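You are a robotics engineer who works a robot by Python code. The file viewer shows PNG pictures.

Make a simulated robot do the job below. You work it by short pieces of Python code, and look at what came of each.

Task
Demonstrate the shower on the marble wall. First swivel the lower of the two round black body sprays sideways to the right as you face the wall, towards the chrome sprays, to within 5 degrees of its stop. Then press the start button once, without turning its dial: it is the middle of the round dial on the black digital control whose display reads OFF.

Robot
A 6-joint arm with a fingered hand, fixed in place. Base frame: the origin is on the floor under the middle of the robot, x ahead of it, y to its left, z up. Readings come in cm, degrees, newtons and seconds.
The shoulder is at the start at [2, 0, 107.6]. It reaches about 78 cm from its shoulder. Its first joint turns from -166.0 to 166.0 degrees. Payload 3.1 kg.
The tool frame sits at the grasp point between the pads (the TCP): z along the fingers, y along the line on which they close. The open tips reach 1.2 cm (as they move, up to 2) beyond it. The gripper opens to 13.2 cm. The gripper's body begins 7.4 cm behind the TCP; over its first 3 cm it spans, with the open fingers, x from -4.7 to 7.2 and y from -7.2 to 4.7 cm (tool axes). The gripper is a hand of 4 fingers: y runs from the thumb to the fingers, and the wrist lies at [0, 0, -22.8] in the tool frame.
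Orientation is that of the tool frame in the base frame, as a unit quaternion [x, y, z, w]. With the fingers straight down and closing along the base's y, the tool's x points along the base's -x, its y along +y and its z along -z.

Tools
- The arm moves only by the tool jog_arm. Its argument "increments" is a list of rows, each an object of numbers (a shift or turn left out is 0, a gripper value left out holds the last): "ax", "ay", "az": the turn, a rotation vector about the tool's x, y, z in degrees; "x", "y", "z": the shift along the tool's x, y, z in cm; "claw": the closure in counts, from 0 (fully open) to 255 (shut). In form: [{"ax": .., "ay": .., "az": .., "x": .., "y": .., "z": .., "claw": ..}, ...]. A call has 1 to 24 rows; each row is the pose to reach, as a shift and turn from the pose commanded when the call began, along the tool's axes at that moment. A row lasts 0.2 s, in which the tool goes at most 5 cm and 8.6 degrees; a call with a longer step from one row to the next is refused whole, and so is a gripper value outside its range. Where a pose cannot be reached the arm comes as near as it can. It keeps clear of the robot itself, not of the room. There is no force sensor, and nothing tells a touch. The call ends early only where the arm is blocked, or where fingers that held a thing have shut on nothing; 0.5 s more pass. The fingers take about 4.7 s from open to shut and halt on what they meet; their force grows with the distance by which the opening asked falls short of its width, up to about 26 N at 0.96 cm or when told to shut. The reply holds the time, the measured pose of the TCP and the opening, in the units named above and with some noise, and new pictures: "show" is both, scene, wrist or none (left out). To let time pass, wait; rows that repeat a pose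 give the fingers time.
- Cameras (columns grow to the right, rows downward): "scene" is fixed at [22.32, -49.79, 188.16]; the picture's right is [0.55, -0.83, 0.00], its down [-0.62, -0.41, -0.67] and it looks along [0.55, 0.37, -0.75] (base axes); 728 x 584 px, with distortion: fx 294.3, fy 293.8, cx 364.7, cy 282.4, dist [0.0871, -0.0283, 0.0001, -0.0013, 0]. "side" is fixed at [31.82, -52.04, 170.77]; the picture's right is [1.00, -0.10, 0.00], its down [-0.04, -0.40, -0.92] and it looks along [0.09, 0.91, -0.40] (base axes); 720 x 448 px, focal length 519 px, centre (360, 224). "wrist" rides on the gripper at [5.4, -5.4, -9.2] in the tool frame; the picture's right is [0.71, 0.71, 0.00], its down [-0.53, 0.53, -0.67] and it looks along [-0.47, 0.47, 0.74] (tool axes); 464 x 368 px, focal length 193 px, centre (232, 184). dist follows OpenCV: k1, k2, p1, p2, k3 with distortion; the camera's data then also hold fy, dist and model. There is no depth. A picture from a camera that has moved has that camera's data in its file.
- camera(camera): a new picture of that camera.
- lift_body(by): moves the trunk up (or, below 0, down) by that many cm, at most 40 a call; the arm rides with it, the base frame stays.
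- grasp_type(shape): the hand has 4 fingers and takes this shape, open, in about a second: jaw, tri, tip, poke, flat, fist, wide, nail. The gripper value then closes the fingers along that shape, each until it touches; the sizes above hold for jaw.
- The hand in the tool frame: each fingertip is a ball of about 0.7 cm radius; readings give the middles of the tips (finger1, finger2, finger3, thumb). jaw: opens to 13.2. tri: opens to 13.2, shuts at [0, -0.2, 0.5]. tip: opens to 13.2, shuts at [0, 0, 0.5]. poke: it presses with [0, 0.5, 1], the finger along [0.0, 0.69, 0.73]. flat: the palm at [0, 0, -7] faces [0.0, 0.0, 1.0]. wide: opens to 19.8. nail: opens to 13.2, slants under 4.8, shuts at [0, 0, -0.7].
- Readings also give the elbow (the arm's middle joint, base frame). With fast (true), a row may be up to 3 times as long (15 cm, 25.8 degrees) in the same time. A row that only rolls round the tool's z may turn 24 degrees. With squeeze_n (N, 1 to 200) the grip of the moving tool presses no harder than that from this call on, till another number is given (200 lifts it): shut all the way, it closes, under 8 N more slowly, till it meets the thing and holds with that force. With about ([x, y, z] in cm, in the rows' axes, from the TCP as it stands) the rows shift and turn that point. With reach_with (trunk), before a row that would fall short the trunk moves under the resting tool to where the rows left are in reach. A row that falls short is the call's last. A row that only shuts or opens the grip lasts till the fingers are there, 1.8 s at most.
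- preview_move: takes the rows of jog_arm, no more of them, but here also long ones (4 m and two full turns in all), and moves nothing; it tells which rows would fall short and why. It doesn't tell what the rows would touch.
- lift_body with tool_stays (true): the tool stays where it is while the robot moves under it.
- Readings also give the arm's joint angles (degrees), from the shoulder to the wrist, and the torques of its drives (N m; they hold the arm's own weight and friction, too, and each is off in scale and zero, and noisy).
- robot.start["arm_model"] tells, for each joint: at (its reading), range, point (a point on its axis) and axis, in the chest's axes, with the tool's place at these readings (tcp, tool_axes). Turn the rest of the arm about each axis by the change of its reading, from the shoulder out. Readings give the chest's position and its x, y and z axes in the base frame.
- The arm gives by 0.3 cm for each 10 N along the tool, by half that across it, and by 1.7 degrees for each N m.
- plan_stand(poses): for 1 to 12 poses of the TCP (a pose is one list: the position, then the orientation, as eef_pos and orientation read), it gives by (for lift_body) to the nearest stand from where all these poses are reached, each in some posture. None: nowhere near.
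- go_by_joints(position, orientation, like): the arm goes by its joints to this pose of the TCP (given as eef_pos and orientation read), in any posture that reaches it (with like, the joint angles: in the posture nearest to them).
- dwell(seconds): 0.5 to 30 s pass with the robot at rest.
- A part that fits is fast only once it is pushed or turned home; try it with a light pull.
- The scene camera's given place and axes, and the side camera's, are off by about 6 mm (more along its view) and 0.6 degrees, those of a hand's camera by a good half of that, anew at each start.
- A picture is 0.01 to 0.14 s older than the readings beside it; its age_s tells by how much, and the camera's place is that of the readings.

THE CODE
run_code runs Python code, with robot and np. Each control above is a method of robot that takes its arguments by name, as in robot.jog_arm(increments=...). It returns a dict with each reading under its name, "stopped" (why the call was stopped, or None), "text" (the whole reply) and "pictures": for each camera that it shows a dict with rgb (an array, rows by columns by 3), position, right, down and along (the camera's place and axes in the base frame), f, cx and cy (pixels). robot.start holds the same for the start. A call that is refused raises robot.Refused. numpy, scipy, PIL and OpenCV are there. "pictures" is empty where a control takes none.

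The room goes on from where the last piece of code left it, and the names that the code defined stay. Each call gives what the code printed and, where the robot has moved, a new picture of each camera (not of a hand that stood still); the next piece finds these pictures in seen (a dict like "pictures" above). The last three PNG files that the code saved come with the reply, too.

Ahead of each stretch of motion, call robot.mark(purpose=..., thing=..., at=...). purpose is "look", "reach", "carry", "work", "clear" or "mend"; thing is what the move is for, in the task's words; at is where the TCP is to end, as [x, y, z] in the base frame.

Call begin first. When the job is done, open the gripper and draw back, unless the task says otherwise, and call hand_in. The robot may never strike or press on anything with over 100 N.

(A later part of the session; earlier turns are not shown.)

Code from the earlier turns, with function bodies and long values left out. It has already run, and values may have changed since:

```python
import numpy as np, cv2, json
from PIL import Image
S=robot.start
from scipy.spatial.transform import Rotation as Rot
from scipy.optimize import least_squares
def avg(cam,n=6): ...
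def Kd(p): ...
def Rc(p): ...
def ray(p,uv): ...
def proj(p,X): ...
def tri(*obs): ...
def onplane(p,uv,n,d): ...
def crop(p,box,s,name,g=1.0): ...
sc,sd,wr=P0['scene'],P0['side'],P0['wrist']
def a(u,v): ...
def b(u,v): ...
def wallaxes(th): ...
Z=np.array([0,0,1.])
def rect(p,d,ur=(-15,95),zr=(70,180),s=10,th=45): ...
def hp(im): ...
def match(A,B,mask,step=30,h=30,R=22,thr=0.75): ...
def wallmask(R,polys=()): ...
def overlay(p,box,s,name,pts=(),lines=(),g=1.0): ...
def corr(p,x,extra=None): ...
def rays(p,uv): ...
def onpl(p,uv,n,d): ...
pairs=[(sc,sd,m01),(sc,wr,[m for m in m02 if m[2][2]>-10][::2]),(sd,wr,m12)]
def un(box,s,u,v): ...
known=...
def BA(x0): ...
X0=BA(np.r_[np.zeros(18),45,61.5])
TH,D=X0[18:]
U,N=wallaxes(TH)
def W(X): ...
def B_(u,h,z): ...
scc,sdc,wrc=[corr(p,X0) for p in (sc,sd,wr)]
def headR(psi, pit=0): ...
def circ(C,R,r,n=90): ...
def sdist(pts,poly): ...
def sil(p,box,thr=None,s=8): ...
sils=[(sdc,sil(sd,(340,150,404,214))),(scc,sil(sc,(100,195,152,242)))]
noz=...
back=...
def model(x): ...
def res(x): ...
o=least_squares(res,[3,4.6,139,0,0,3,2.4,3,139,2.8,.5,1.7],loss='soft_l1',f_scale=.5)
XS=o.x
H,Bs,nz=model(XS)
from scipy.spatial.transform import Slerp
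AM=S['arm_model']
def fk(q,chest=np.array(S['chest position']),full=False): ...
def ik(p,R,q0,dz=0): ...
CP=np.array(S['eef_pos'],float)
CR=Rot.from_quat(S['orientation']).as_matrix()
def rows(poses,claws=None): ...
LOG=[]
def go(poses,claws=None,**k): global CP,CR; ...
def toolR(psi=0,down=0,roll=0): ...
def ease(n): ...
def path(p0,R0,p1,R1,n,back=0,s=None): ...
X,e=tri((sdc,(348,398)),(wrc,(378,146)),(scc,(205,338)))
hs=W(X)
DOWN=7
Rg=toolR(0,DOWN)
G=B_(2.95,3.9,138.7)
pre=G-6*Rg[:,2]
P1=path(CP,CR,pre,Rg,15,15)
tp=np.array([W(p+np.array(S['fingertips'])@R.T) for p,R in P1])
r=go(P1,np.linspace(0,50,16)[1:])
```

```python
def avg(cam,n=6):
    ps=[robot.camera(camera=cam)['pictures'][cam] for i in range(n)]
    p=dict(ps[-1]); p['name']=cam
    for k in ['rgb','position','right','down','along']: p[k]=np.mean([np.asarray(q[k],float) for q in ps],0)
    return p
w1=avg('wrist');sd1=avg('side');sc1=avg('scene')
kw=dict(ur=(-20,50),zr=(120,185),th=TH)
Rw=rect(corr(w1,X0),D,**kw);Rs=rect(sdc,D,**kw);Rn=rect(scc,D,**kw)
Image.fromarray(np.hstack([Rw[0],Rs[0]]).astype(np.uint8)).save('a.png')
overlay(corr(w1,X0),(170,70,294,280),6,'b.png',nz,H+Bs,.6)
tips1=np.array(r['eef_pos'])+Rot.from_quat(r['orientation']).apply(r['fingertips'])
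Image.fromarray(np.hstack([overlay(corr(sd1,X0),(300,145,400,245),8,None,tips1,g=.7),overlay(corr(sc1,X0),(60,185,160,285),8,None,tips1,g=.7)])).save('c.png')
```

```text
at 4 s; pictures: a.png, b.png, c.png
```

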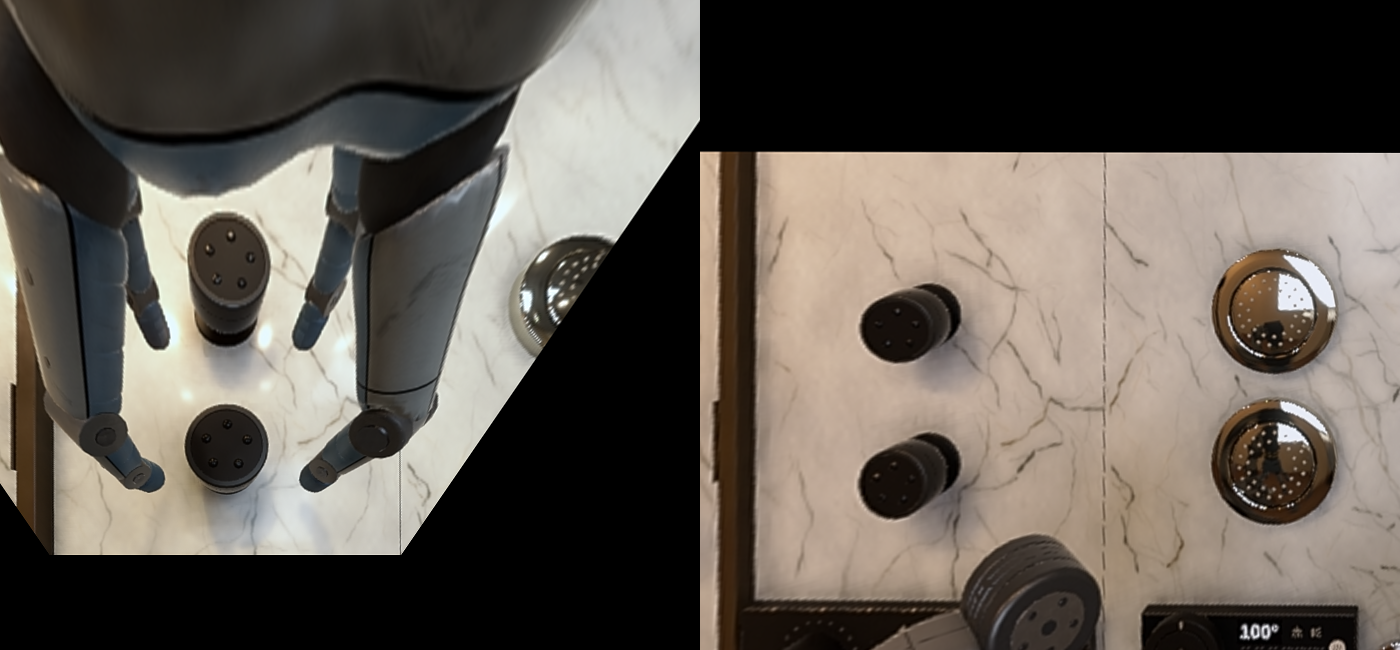

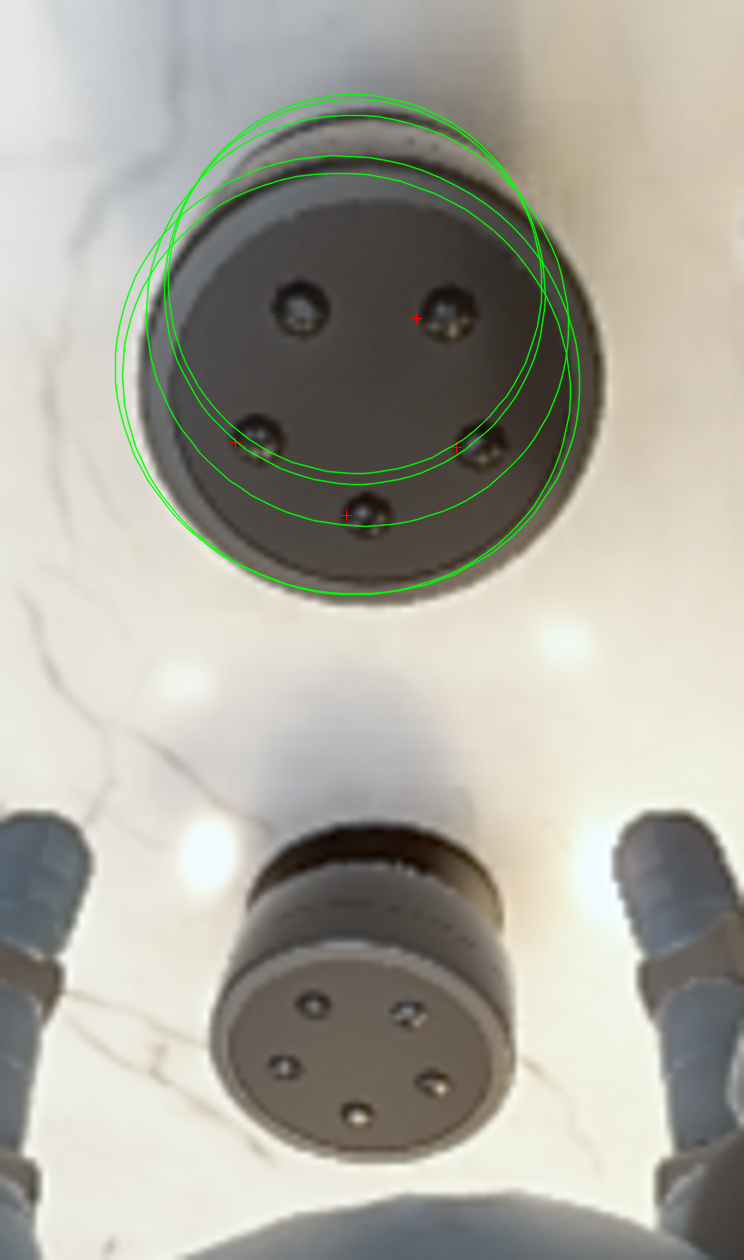

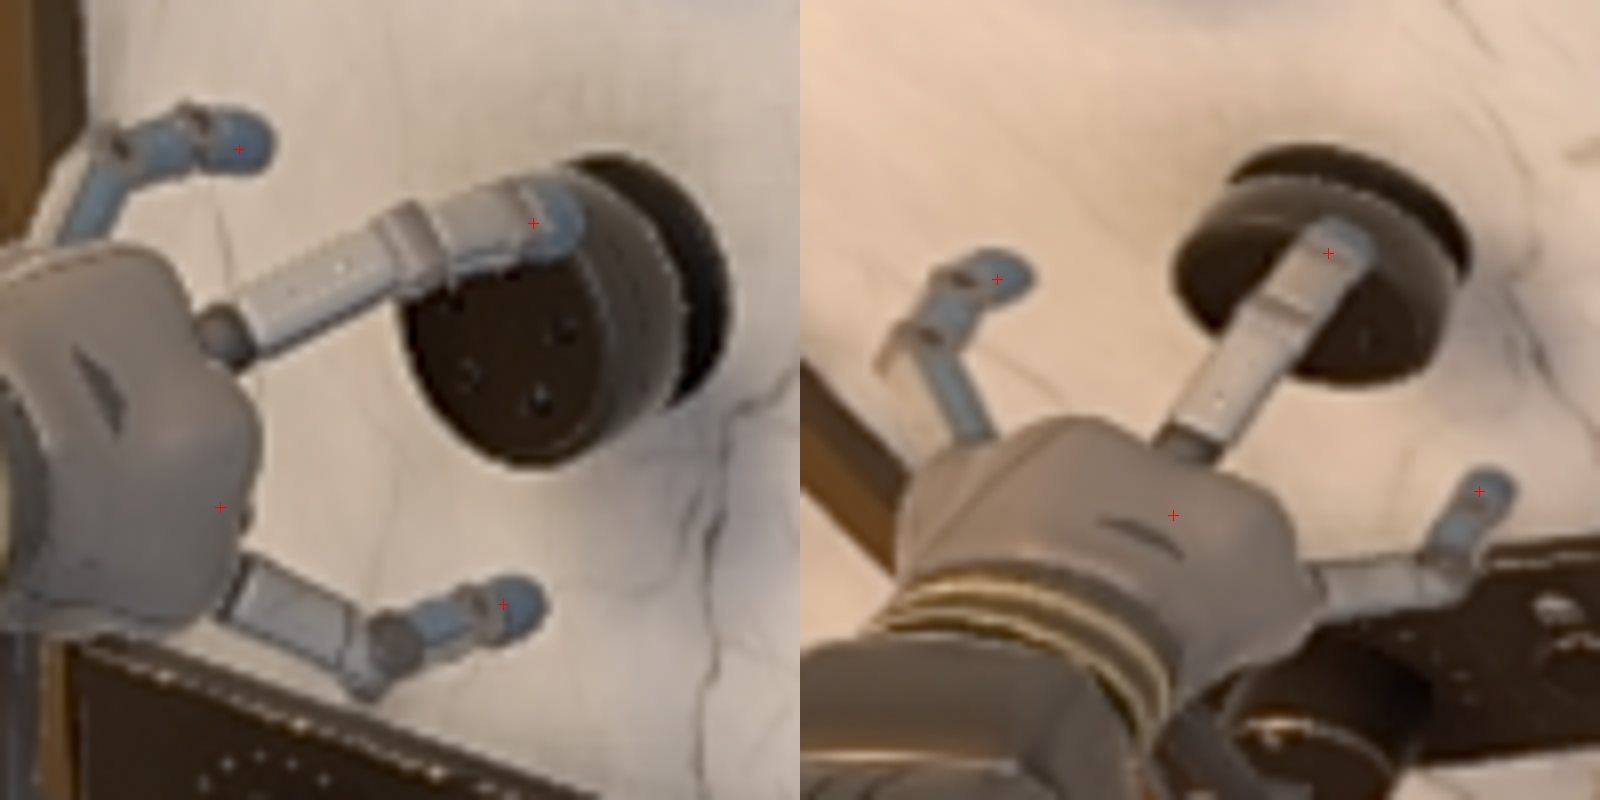

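```python
mk=(cv2.GaussianBlur(Rw[0].mean(2),(0,0),2)>125)&(cv2.GaussianBlur(Rs[0].mean(2),(0,0),3)>85)
mA=match(Rs,Rw,mk,step=12,h=22,R=12,thr=.7)
mk=(cv2.GaussianBlur(Rw[0].mean(2),(0,0),2)>125)&(cv2.GaussianBlur(Rn[0].mean(2),(0,0),3)>85)
mB=match(Rn,Rw,mk,step=12,h=22,R=12,thr=.7)
print(np.array([m[2] for m in mA]),len(mB))
pairs+= [(sd,w1,mA),(sc,w1,mB)]
known+=[(sd,tips1[1],un((300,145),8,246,142),1),(sd,tips1[2],un((300,145),8,553,214),1.5),(sd,tips1[3],un((300,145),8,518,604),1),
(sc,tips1[1],un((60,185),8,208,273),1),(sc,tips1[2],un((60,185),8,542,243),1),(sc,tips1[3],un((60,185),8,690,487),1)]
X0=BA(X0); TH,D=X0[18:]; U,N=wallaxes(TH)
scc,sdc,wrc,w1c=[corr(p,X0) for p in (sc,sd,wr,w1)]
sils=[(sdc,sils[0][1]),(scc,sils[1][1])]; back=[(sdc,back[0][1]),(scc,back[1][1])]
nzw=np.array([un((170,70),6,*q) for q in [(367,515),(258,440),(301,309),(450,313),(482,445)]])
noz=[(sdc,noz[0][1]),(scc,noz[1][1]),(w1c,nzw),(w1c,nzw),(w1c,nzw)]
o=least_squares(res,XS,loss='soft_l1',f_scale=.5); XS=o.x; print(XS,np.sqrt((o.fun**2).mean()))
for i in range(5):
    X,e=tri(*[(p,q[i]) for p,q in noz[:3]]); print(W(X),e)
H,Bs,nz=model(XS)
overlay(w1c,(170,70,294,280),6,'b.png',nz,H+Bs,.6)
print(W(r['eef_pos']),W(CP))
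```

```text
[[574.   202.    -8.1   -4.24   0.71]
 [310.   406.    -3.88  -1.64   0.83]
 [274.   514.    -2.22  -1.62   0.86]] 43
[[-0.52  0.29 -0.14  0.21  0.25 -0.74]
 [-0.45 -0.35  0.33 -0.33  0.15  0.24]
 [ 0.39 -0.02 -0.42 -0.19  0.23 -0.14]] [45.43 59.75] sd [0.12 0.11] rms 0.5509309350073481
[ 1.01 -1.46 -0.13  0.52 -0.34 -0.51  1.25 -1.51 -0.45 -0.43 -1.33  1.21
  0.69 -0.03  0.11 -0.48  1.83  0.3   0.82  0.8  -0.52  0.92 -0.44  0.06
  0.25  0.12 -0.3   0.87 -0.35  0.05]
[  2.77   4.32 138.58   3.39  -1.75   3.29   2.3    2.78 138.57   3.19
   0.47   1.69] 0.47832136437081996
[  2.83   4.33 140.32] [array([0.4, 0.3]), array([-0.3, -0. ]), array([0.2, 0.4])]
[  4.39   4.35 139.1 ] [array([-0.1,  0.1]), array([ 0.1, -0. ]), array([0.2, 0.2])]
[  3.73   4.39 137.21] [array([0.1, 0. ]), array([-0.1,  0. ]), array([0. , 0.1])]
[  1.72   4.34 137.3 ] [array([0.2, 0.3]), array([-0.2, -0. ]), array([0.1, 0.3])]
[  1.16   4.31 139.22] [array([0.4, 0.4]), array([-0.3, -0.1]), array([0.3, 0.5])]
[  3.06   9.69 139.2 ] [  3.06   9.7  139.43]
at 4 s; pictures: b.png
```

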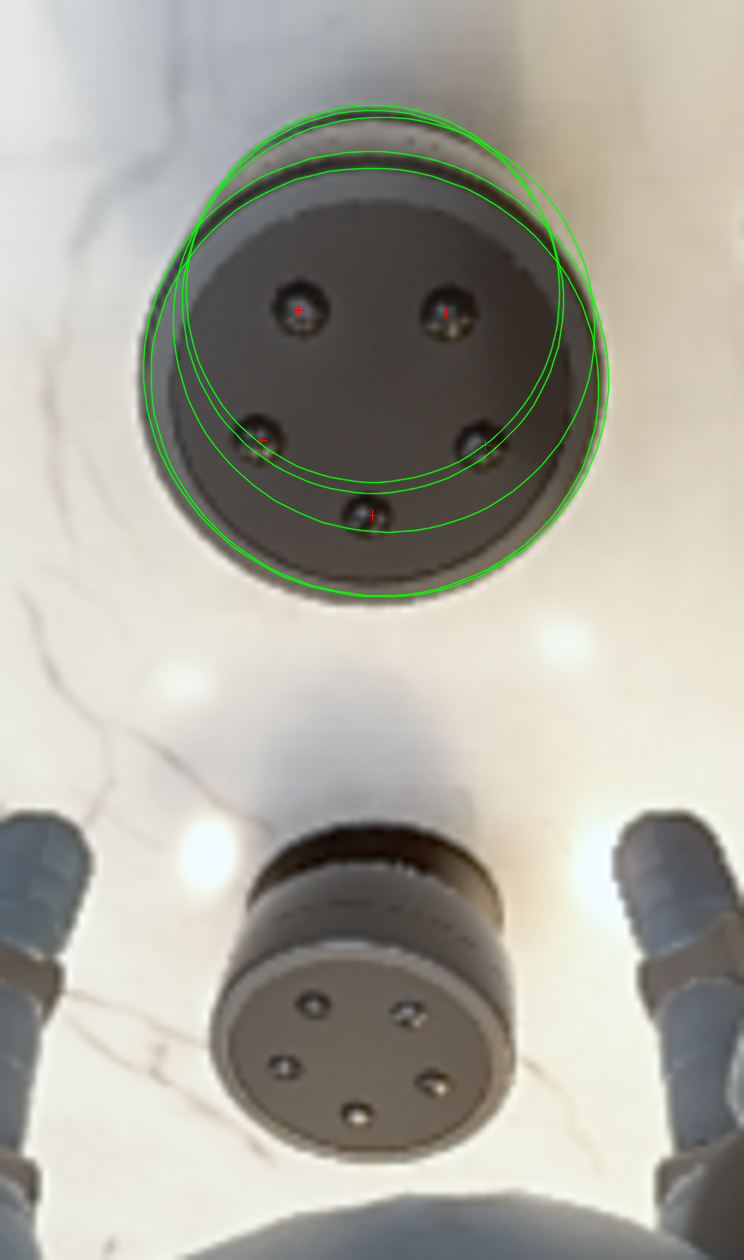

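```python
Rg=toolR(0,DOWN); G=B_(2.77,3.6,138.85)
robot.mark(purpose='reach',thing='lower round black body spray',at=[float(v) for v in G])
P2=path(CP,CR,G,Rg,5)
r=go(P2+[P2[-1]],[58,66,74,82,92,255],squeeze_n=15)
```

```text
time: 7.8
eef_pos: [41.39, 37.92, 138.64]
orientation: [-0.001, 0.749, 0.471, 0.466]
opening: 5.66
shape: jaw
fingertips: [[3.38, -0.01, 0.47], [0.03, 3.6, 0.5], [-3.7, -0.02, 0.45], [-0.02, -3.43, 0.48]]
joint angles: [-43.0, 4.9, 0.0, 78.1, 9.5, 14.3, -54.2]
joint torques: [-0.31, -5.83, 0.61, -7.3, 0.11, -1.22, -0.05]
elbow: [5.94, 3.98, 134.45]
joints allow a turn about the tool's z of: [230.0, -120.0]
trunk travel left (down, up): [-20.0, 18.6]
chest position: [0.07, 0.0, 107.72]
chest axes: [[1.0, 0.0, -0.0005], [0.0, 1.0, -0.0005], [0.0005, 0.0005, 1.0]]
wall coords [  2.88   3.69 138.64] cmd [  2.77   3.6  138.85] rot err [ 0.15  0.17 -0.08]
at 8 s; pictures: scene, wrist, side
```

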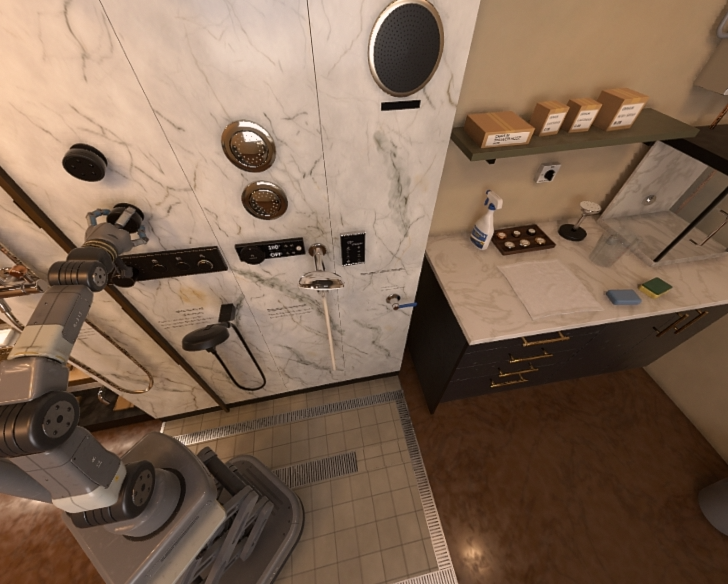

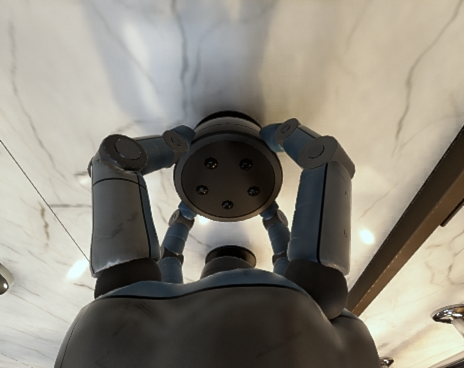

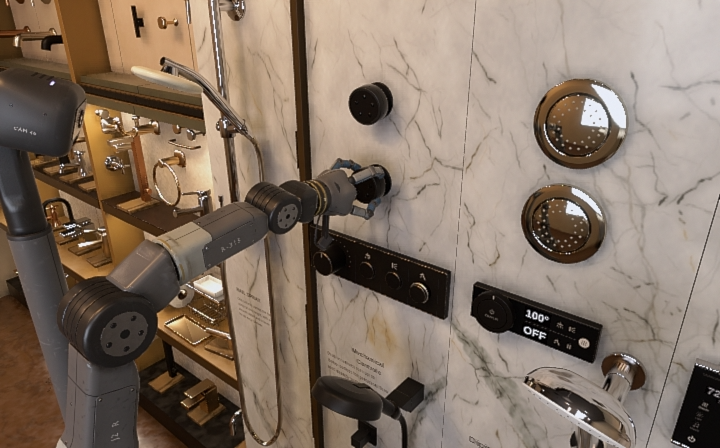

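```python
w2=avg('wrist');sd2=avg('side');sc2=avg('scene'); w2c=corr(w2,X0)
crop(w2,(150,95,310,245),7,'a.png',.55)
Image.fromarray(np.hstack([overlay(sd2,(320,145,400,225),10,None,g=.6),overlay(sc2,(80,185,160,265),10,None,g=.6)])).save('c.png')
```

```text
at 8 s; pictures: a.png, c.png
```

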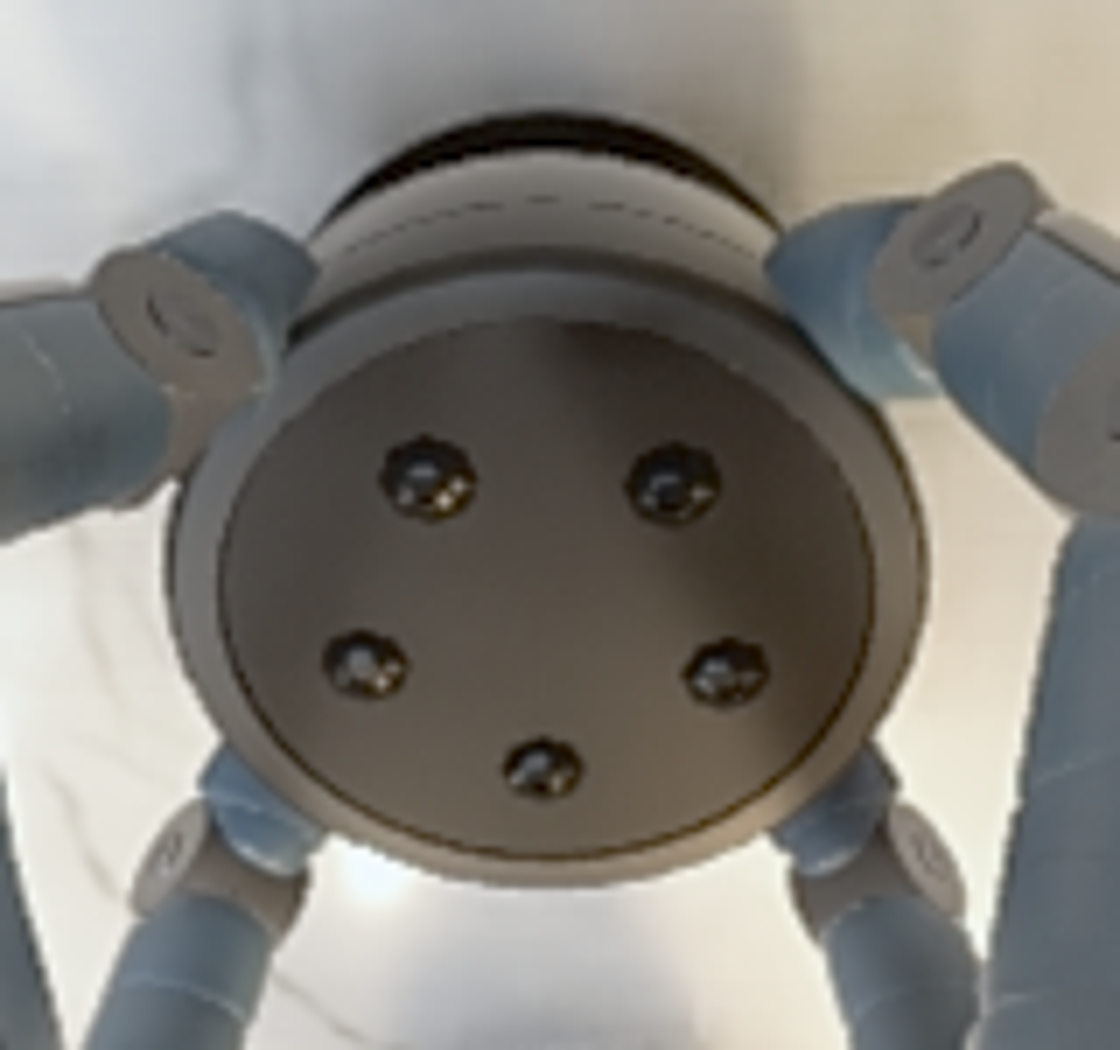

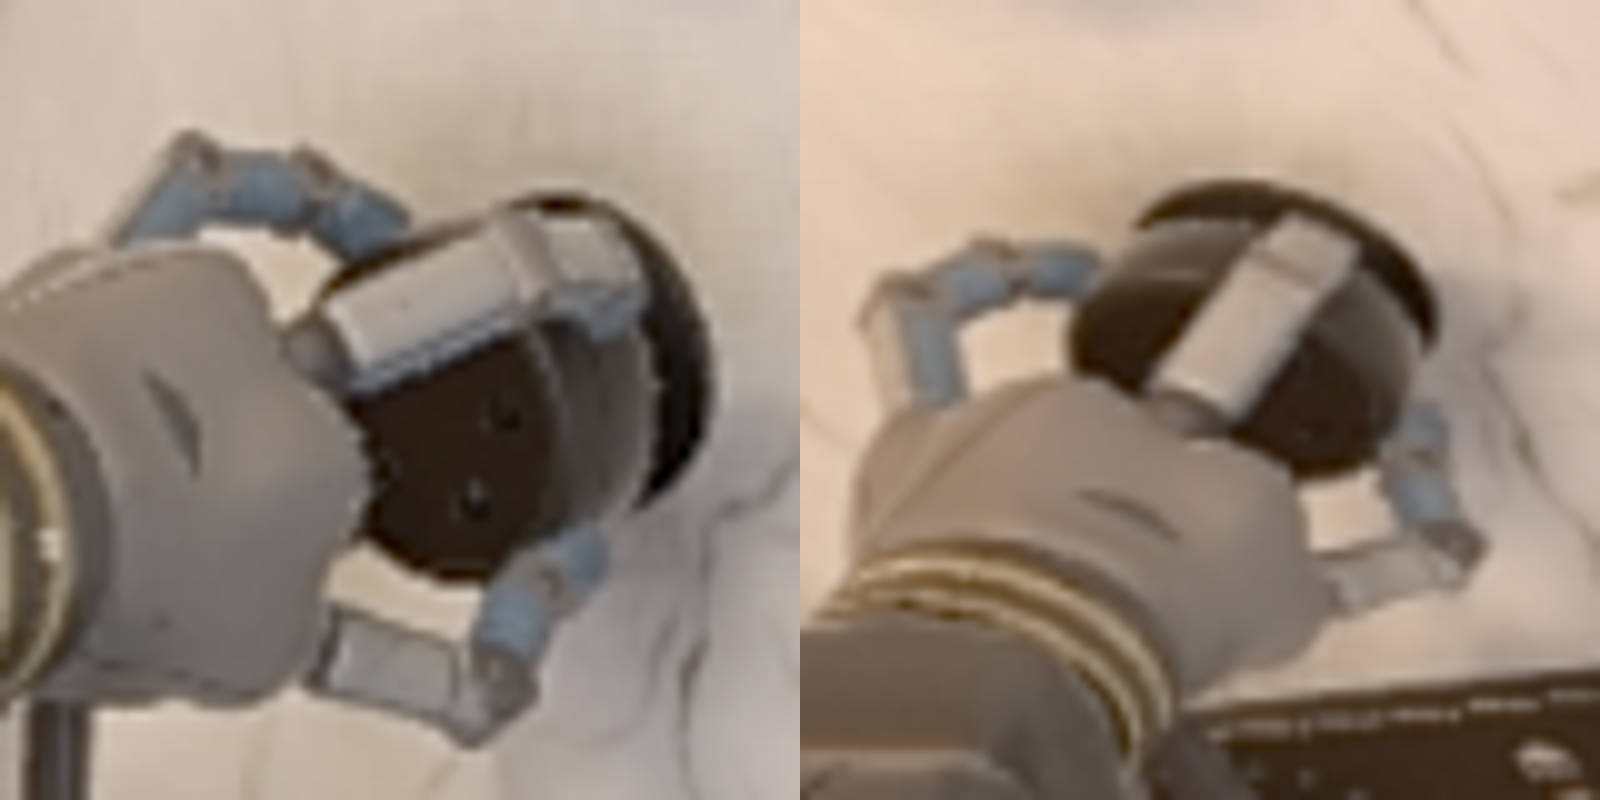

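```python
def nzpts(x,pit=0):
    R=headR(x[3],pit); t=np.radians(90-72*np.arange(5))
    return B_(*x[:3])+1.69*(np.outer(np.cos(t),R[:,0])+np.outer(np.sin(t),R[:,1]))
def headfit(p,q):
    o=least_squares(lambda x:(proj(p,nzpts(x))-q).ravel(),[2.8,4.3,138.6,0])
    o2=least_squares(lambda x:(proj(p,nzpts(x,x[4]))-q).ravel(),np.r_[o.x,0])
    print('u,h,z,yaw',o.x,'rms',np.sqrt((o.fun**2).mean()).round(2),'| with pitch',o2.x); return o.x
nz2=np.array([un((150,95),7,*q) for q in [(542,769),(365,665),(428,479),(673,484),(726,673)]])
h1=headfit(w1c,nzw); h2=headfit(w2c,nz2)
piv=B_(2.77,1.6,138.6)
def sw(a_): return (piv+Rot.from_rotvec(np.radians(a_)*Z).apply(G-piv),toolR(a_,DOWN))
robot.mark(purpose='work',thing='lower round black body spray',at=[float(v) for v in sw(20)[0]])
r=go([sw(20*t) for t in ease(12)])
w3=avg('wrist');w3c=corr(w3,X0); crop(w3,(150,95,310,245),7,'a.png',.55)
```

```text
u,h,z,yaw [  2.78   4.32 138.62   3.1 ] rms 0.41 | with pitch [  2.78   4.32 138.61   3.06  -0.16]
u,h,z,yaw [  2.66   4.44 138.76   2.28] rms 0.52 | with pitch [  2.66   4.39 138.78   2.36   0.97]
time: 10.7
eef_pos: [42.04, 37.5, 138.68]
orientation: [-0.129, 0.738, 0.543, 0.38]
opening: 5.64
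shape: jaw
fingertips: [[3.52, 0.03, 0.44], [0.01, 3.53, 0.5], [-3.45, 0.0, 0.53], [0.04, -3.26, 0.51]]
joint angles: [-29.3, 11.1, 0.0, 70.1, 67.0, 38.9, -111.3]
joint torques: [-0.89, -7.84, 0.41, -7.66, 1.23, 0.11, -0.25]
elbow: [9.54, 4.39, 133.73]
joints allow a turn about the tool's z of: [280.0, -60.0]
trunk travel left (down, up): [-20.0, 18.6]
chest position: [0.08, -0.05, 107.72]
chest axes: [[1.0, 0.0, -0.0006], [0.0, 1.0, 0.0], [0.0006, 0.0, 1.0]]
wall coords [  3.64   3.54 138.68] cmd [  3.45   3.48 138.85] rot err [ 0.04  0.09 -0.52]
at 11 s; pictures: scene, wrist, side, a.png
```

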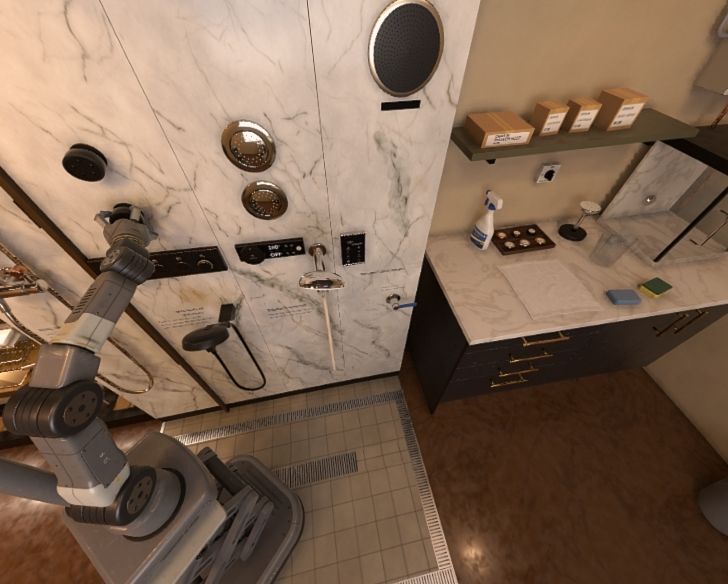

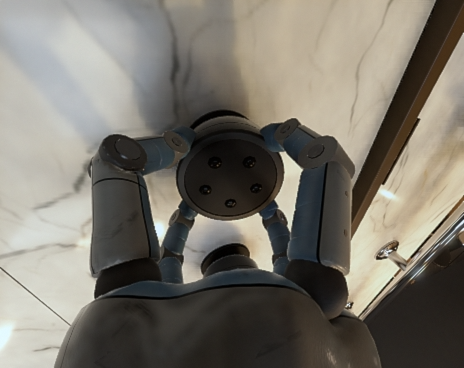

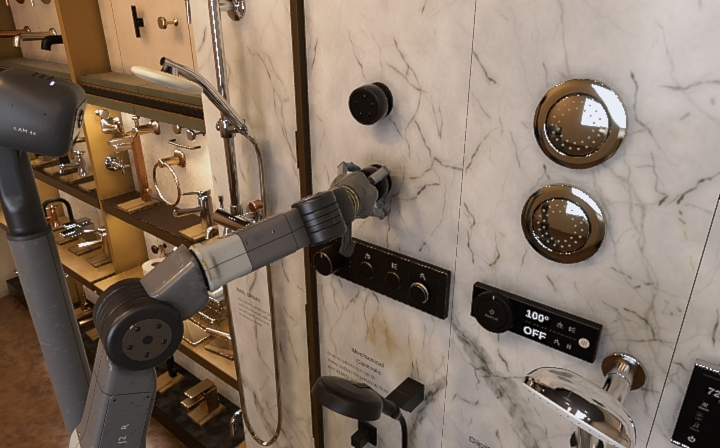

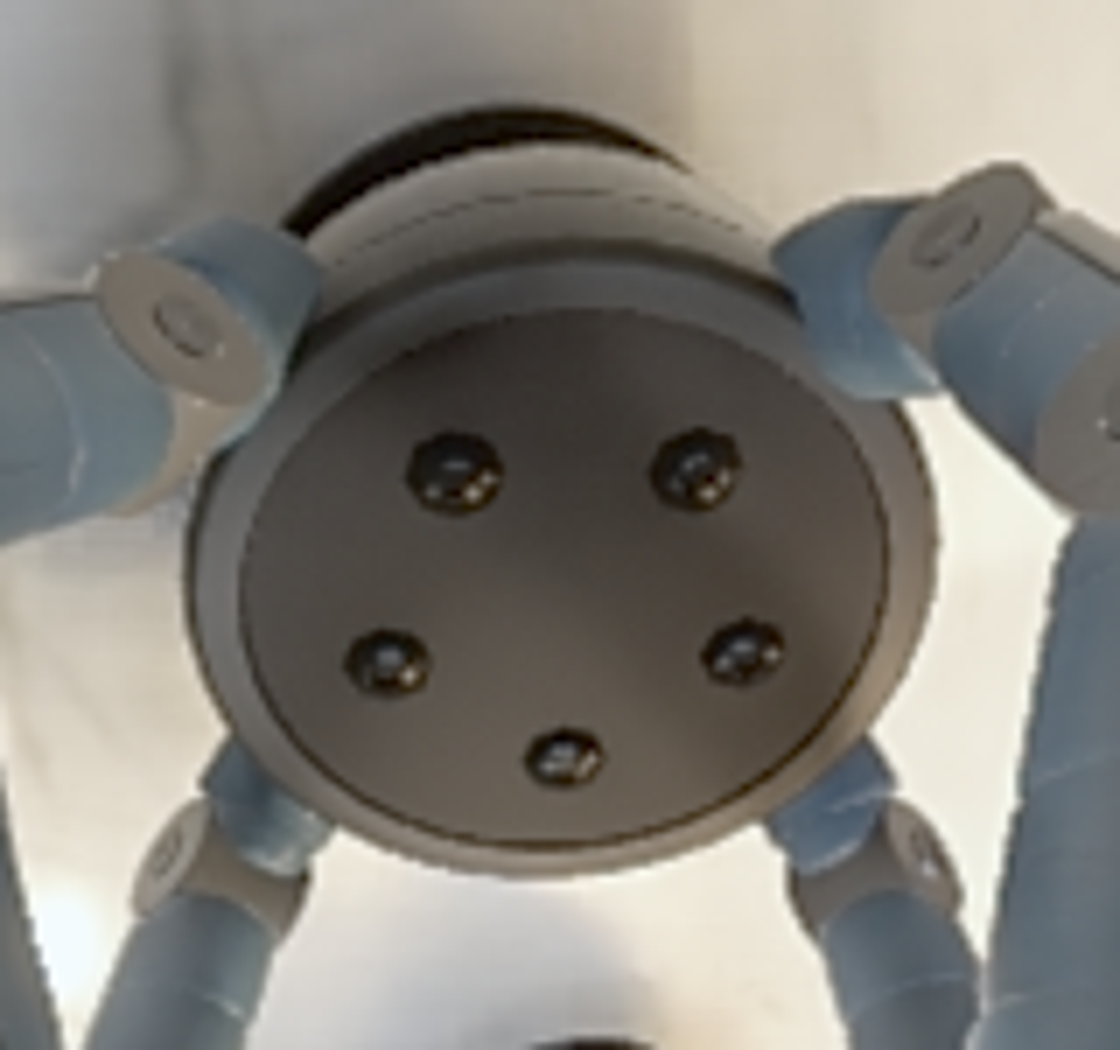

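```python
nz3=np.array([un((150,95),7,*q) for q in [(565,758),(386,663),(454,473),(695,469),(742,652)]])
h3=headfit(w3c,nz3)
def ring(p,x,r0=2.78,w=2.5):
    # dark groove / edge of the face plate
    R=headR(x[3]); C=B_(*x[:3])-.05*R[:,2]; a_=proj(p,circ(C,R,r0,72))[:-1]; return a_
overlay(w3c,(150,95,310,245),7,'a.png',nzpts(h3),[circ(B_(*h3[:3]),headR(h3[3]),2.8)]+Bs,.55)
for L in LOG: print(L['joint torques'],L['fingertips'])
```

```text
u,h,z,yaw [  3.51   4.21 138.87  16.5 ] rms 0.52 | with pitch [  3.51   4.2  138.88  16.55   0.33]
[0.83, -4.28, 0.69, -5.8, 0.16, -0.98, -0.05] [[5.88, 0.04, 0.6], [0.04, 5.94, 0.6], [-5.83, 0.03, 0.61], [0.02, -5.99, 0.46]]
[-0.31, -5.83, 0.61, -7.3, 0.11, -1.22, -0.05] [[3.38, -0.01, 0.47], [0.03, 3.6, 0.5], [-3.7, -0.02, 0.45], [-0.02, -3.43, 0.48]]
[-0.89, -7.84, 0.41, -7.66, 1.23, 0.11, -0.25] [[3.52, 0.03, 0.44], [0.01, 3.53, 0.5], [-3.45, 0.0, 0.53], [0.04, -3.26, 0.51]]
at 11 s; pictures: a.png
```

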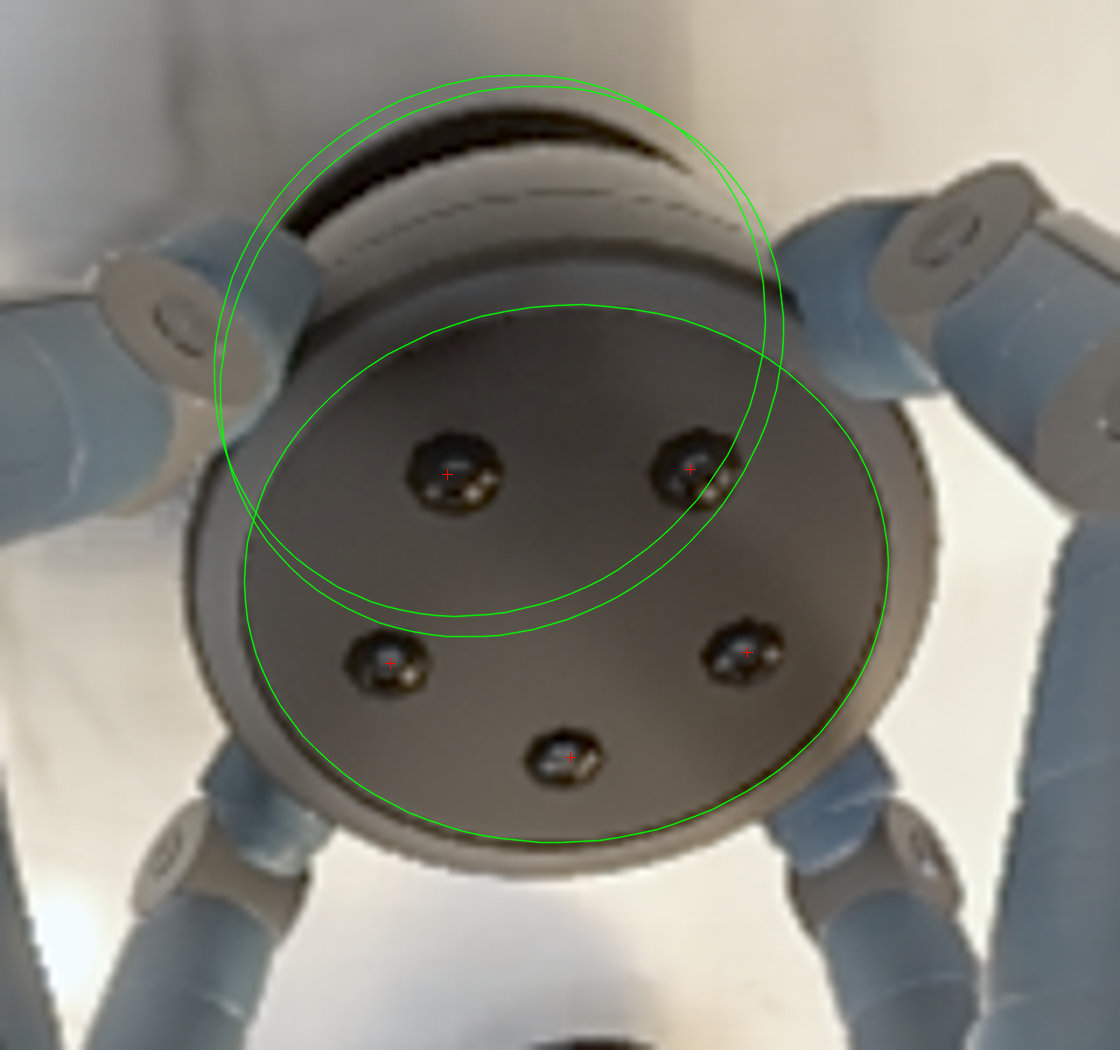

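```python
def sw2(a_):
    p,R=sw(a_); return (p+headR(a_)[:,0]*0.3*min(1,(a_-20)/8),R)
robot.mark(purpose='work',thing='lower round black body spray',at=[float(v) for v in sw2(28)[0]])
r=go([sw2(20+8*t) for t in ease(6)])
w4=avg('wrist');w4c=corr(w4,X0); crop(w4,(150,95,310,245),7,'a.png',.55)
```

```text
time: 12.4
eef_pos: [42.2, 37.21, 138.81]
orientation: [-0.18, 0.728, 0.567, 0.342]
opening: 5.64
shape: jaw
fingertips: [[3.6, -0.1, 0.62], [0.01, 3.53, 0.5], [-3.38, 0.06, 0.44], [-0.02, -3.15, 0.36]]
joint angles: [-25.0, 16.9, 0.0, 61.9, 71.2, 51.0, -114.2]
joint torques: [0.17, -6.41, 0.75, -7.77, 1.32, -1.38, -0.18]
elbow: [12.19, 4.7, 132.78]
joints allow a turn about the tool's z of: [280.0, -50.0]
trunk travel left (down, up): [-20.0, 18.6]
chest position: [-0.14, -0.01, 107.68]
chest axes: [[1.0, 0.0001, 0.0004], [-0.0001, 1.0, 0.0002], [-0.0004, -0.0002, 1.0]]
wall coords [  3.95   3.63 138.81] cmd [  3.97   3.23 138.85] rot err [-0.1   0.05 -0.64]
at 12 s; pictures: scene, wrist, side, a.png
```

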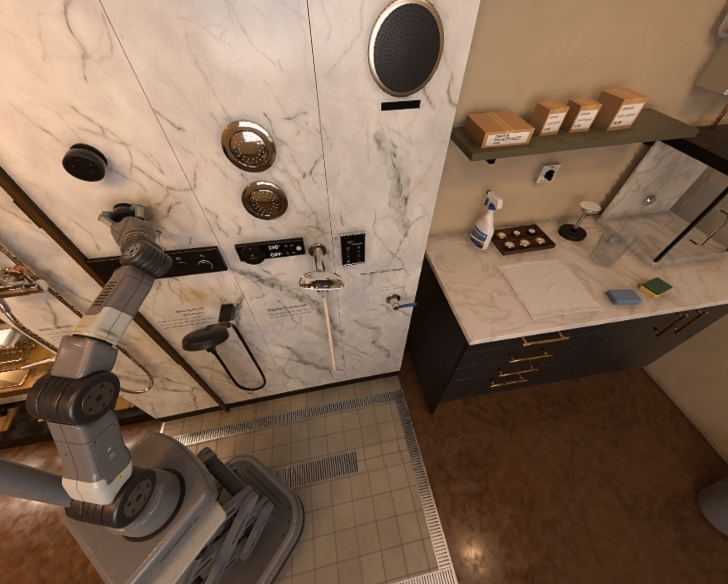

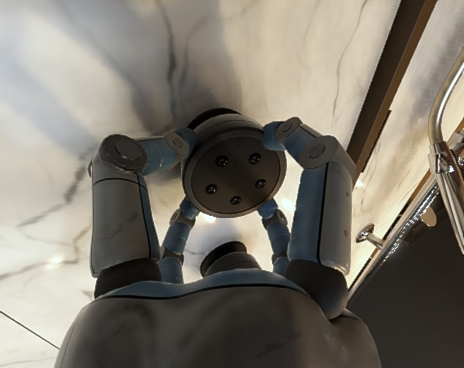

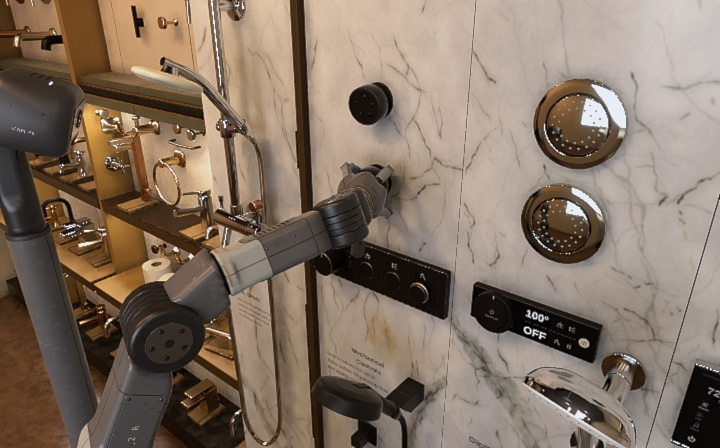

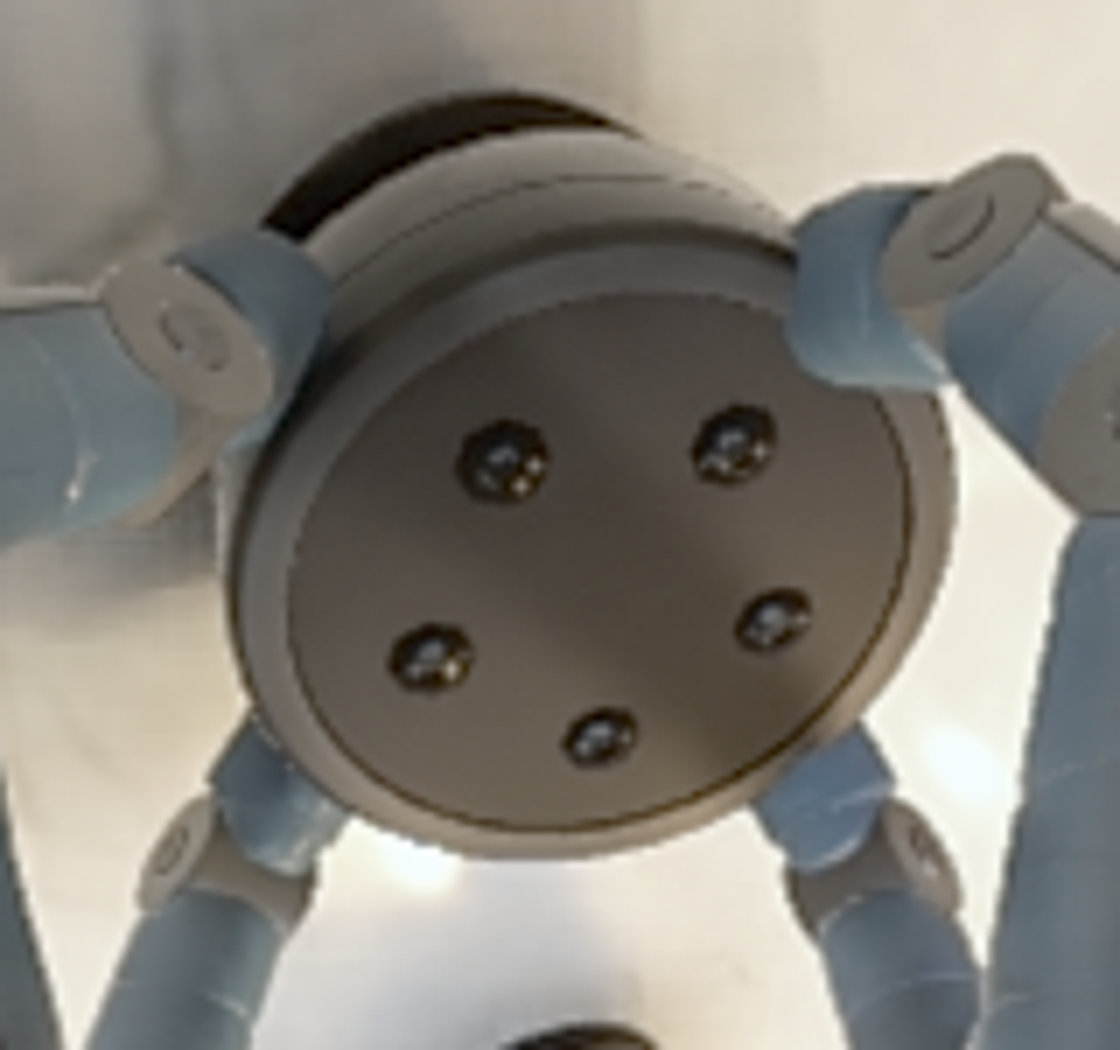

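```python
nz4=np.array([un((150,95),7,*q) for q in [(600,737),(431,658),(503,462),(733,446),(773,620)]])
h4=headfit(w4c,nz4)
def nzp(x,roll,pit):
    R=headR(x[3],pit); t=np.radians(90+roll-72*np.arange(5))
    return B_(*x[:3])+1.69*(np.outer(np.cos(t),R[:,0])+np.outer(np.sin(t),R[:,1]))
obs=[(w1c,nzw),(w2c,nz2),(w3c,nz3),(w4c,nz4)]
def joint(obs):
    o=least_squares(lambda x:np.concatenate([(proj(p,nzp(x[2+4*i:6+4*i],x[0],x[1]))-q).ravel() for i,(p,q) in enumerate(obs)]),np.r_[0,0,np.tile(h3,len(obs))])
    print(o.x[:2],o.x[2:].reshape(-1,4),np.sqrt((o.fun**2).mean())); return o.x
XJ=joint(obs)
for L in LOG:
    p,R,ax,pt=fk(L['joint angles'],np.array(L['chest position']),True)
    print(W(p),L['joint torques']); print(np.array([np.r_[np.cross(ax[i],piv-pt[i])@np.c_[U,-N,Z]/100,ax[i]@np.c_[U,-N,Z]] for i in (0,1,3,4,5,6)]))
```

```text
u,h,z,yaw [  3.49   4.22 138.83  16.82] rms 0.63 | with pitch [  3.53   4.29 138.78  16.42  -1.58]
[-2.21 -0.18] [[  2.78   4.32 138.61  -2.18]
 [  2.66   4.44 138.75  -0.87]
 [  3.52   4.24 138.85  13.29]
 [  3.52   4.28 138.79  13.83]] 0.10784363578611393
[  3.12   9.76 139.  ] [0.83, -4.28, 0.69, -5.8, 0.16, -0.98, -0.05]
[[ 0.57  0.01  0.    0.   -0.   -1.  ]
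 [ 0.02 -0.31 -0.57 -1.   -0.06 -0.  ]
 [ 0.   -0.03 -0.57 -1.   -0.06 -0.  ]
 [-0.07 -0.    0.02  0.06 -0.99  0.12]
 [-0.08  0.03 -0.3  -0.97 -0.03  0.24]
 [ 0.01 -0.    0.    0.   -0.99 -0.12]]
[  2.84   3.69 138.47] [-0.31, -5.83, 0.61, -7.3, 0.11, -1.22, -0.05]
[[ 0.57  0.01  0.    0.   -0.   -1.  ]
 [ 0.01 -0.31 -0.57 -1.   -0.04 -0.  ]
 [ 0.   -0.04 -0.51 -1.   -0.04 -0.  ]
 [-0.06 -0.    0.01  0.04 -0.99  0.12]
 [-0.04  0.03 -0.24 -0.99 -0.02  0.16]
 [ 0.   -0.    0.    0.   -0.99 -0.12]]
[  3.61   3.69 138.54] [-0.89, -7.84, 0.41, -7.66, 1.23, 0.11, -0.25]
[[ 0.57  0.01  0.    0.   -0.   -1.  ]
 [ 0.09 -0.3  -0.55 -0.96 -0.28  0.  ]
 [ 0.01 -0.05 -0.46 -0.96 -0.28  0.  ]
 [-0.06  0.01  0.14  0.27 -0.95  0.15]
 [-0.21  0.09 -0.1  -0.41  0.03  0.91]
 [ 0.   -0.    0.   -0.33 -0.94 -0.12]]
[  3.83   3.74 138.59] [0.17, -6.41, 0.75, -7.77, 1.32, -1.38, -0.18]
[[ 0.57  0.01  0.    0.   -0.   -1.  ]
 [ 0.11 -0.29 -0.54 -0.94 -0.35  0.  ]
 [ 0.02 -0.05 -0.43 -0.94 -0.35  0.  ]
 [-0.07  0.01  0.18  0.34 -0.92  0.19]
 [-0.2   0.12 -0.09 -0.37  0.06  0.93]
 [ 0.   -0.   -0.   -0.46 -0.88 -0.12]]
at 12 s; pictures: none, as the robot has not moved
```

```python
p1=CP+0.4*headR(14)[:,0]
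robot.mark(purpose='work',thing='lower round black body spray',at=[float(v) for v in p1])
r=go(path(CP,CR,p1,CR,2))
w5=avg('wrist');w5c=corr(w5,X0); crop(w5,(150,95,310,245),7,'a.png',.55)
def track(pa,qa,pb,h=9,R=10):
    A=np.log(pa['rgb'].mean(2)+5).astype(np.float32);Bm=np.log(pb['rgb'].mean(2)+5).astype(np.float32);o=[]
    for q in qa:
        t=cv2.getRectSubPix(A,(2*h+1,2*h+1),tuple(map(float,q))); s=cv2.getRectSubPix(Bm,(2*(h+R)+1,)*2,tuple(map(float,q)))
        m=cv2.matchTemplate(s,t,cv2.TM_CCOEFF_NORMED); _,mx,_,(i,j)=cv2.minMaxLoc(m[1:-1,1:-1]); i+=1;j+=1
        o.append(q+[i-R+0.5*(m[j,i-1]-m[j,i+1])/(m[j,i-1]-2*m[j,i]+m[j,i+1]),j-R+0.5*(m[j-1,i]-m[j+1,i])/(m[j-1,i]-2*m[j,i]+m[j+1,i])])
    return np.array(o)
nz5=track(w4,nz4,w5); print(nz5-nz4); obs.append((w5c,nz5)); XJ=joint(obs)
```

```text
time: 13.3
eef_pos: [42.34, 37.2, 138.83]
orientation: [-0.182, 0.726, 0.569, 0.34]
opening: 5.65
shape: jaw
fingertips: [[3.6, -0.1, 0.62], [0.01, 3.53, 0.5], [-3.38, 0.06, 0.44], [-0.02, -3.15, 0.36]]
joint angles: [-24.5, 17.5, 0.0, 61.1, 71.6, 51.8, -114.4]
joint torques: [2.68, -5.44, 0.64, -6.6, 0.74, -2.41, -0.2]
elbow: [12.3, 4.96, 132.85]
joints allow a turn about the tool's z of: [280.0, -50.0]
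trunk travel left (down, up): [-20.0, 18.6]
chest position: [-0.1, 0.04, 107.92]
chest axes: [[1.0, 0.0003, 0.0012], [-0.0003, 1.0, -0.0002], [-0.0012, 0.0002, 1.0]]
wall coords [  4.06   3.54 138.83] cmd [  4.36   3.13 138.85] rot err [ 0.07  0.05 -0.23]
[[ 0.84 -0.38]
 [ 1.09 -0.17]
 [ 1.18 -0.12]
 [ 1.12 -0.3 ]
 [ 0.75 -0.38]]
[-2.3  -0.45] [[  2.78   4.34 138.61  -2.39]
 [  2.66   4.45 138.75  -0.99]
 [  3.52   4.25 138.84  13.16]
 [  3.52   4.29 138.78  13.68]
 [  3.49   4.2  138.87  13.77]] 0.11690983981373444
at 13 s; pictures: scene, wrist, side, a.png
```

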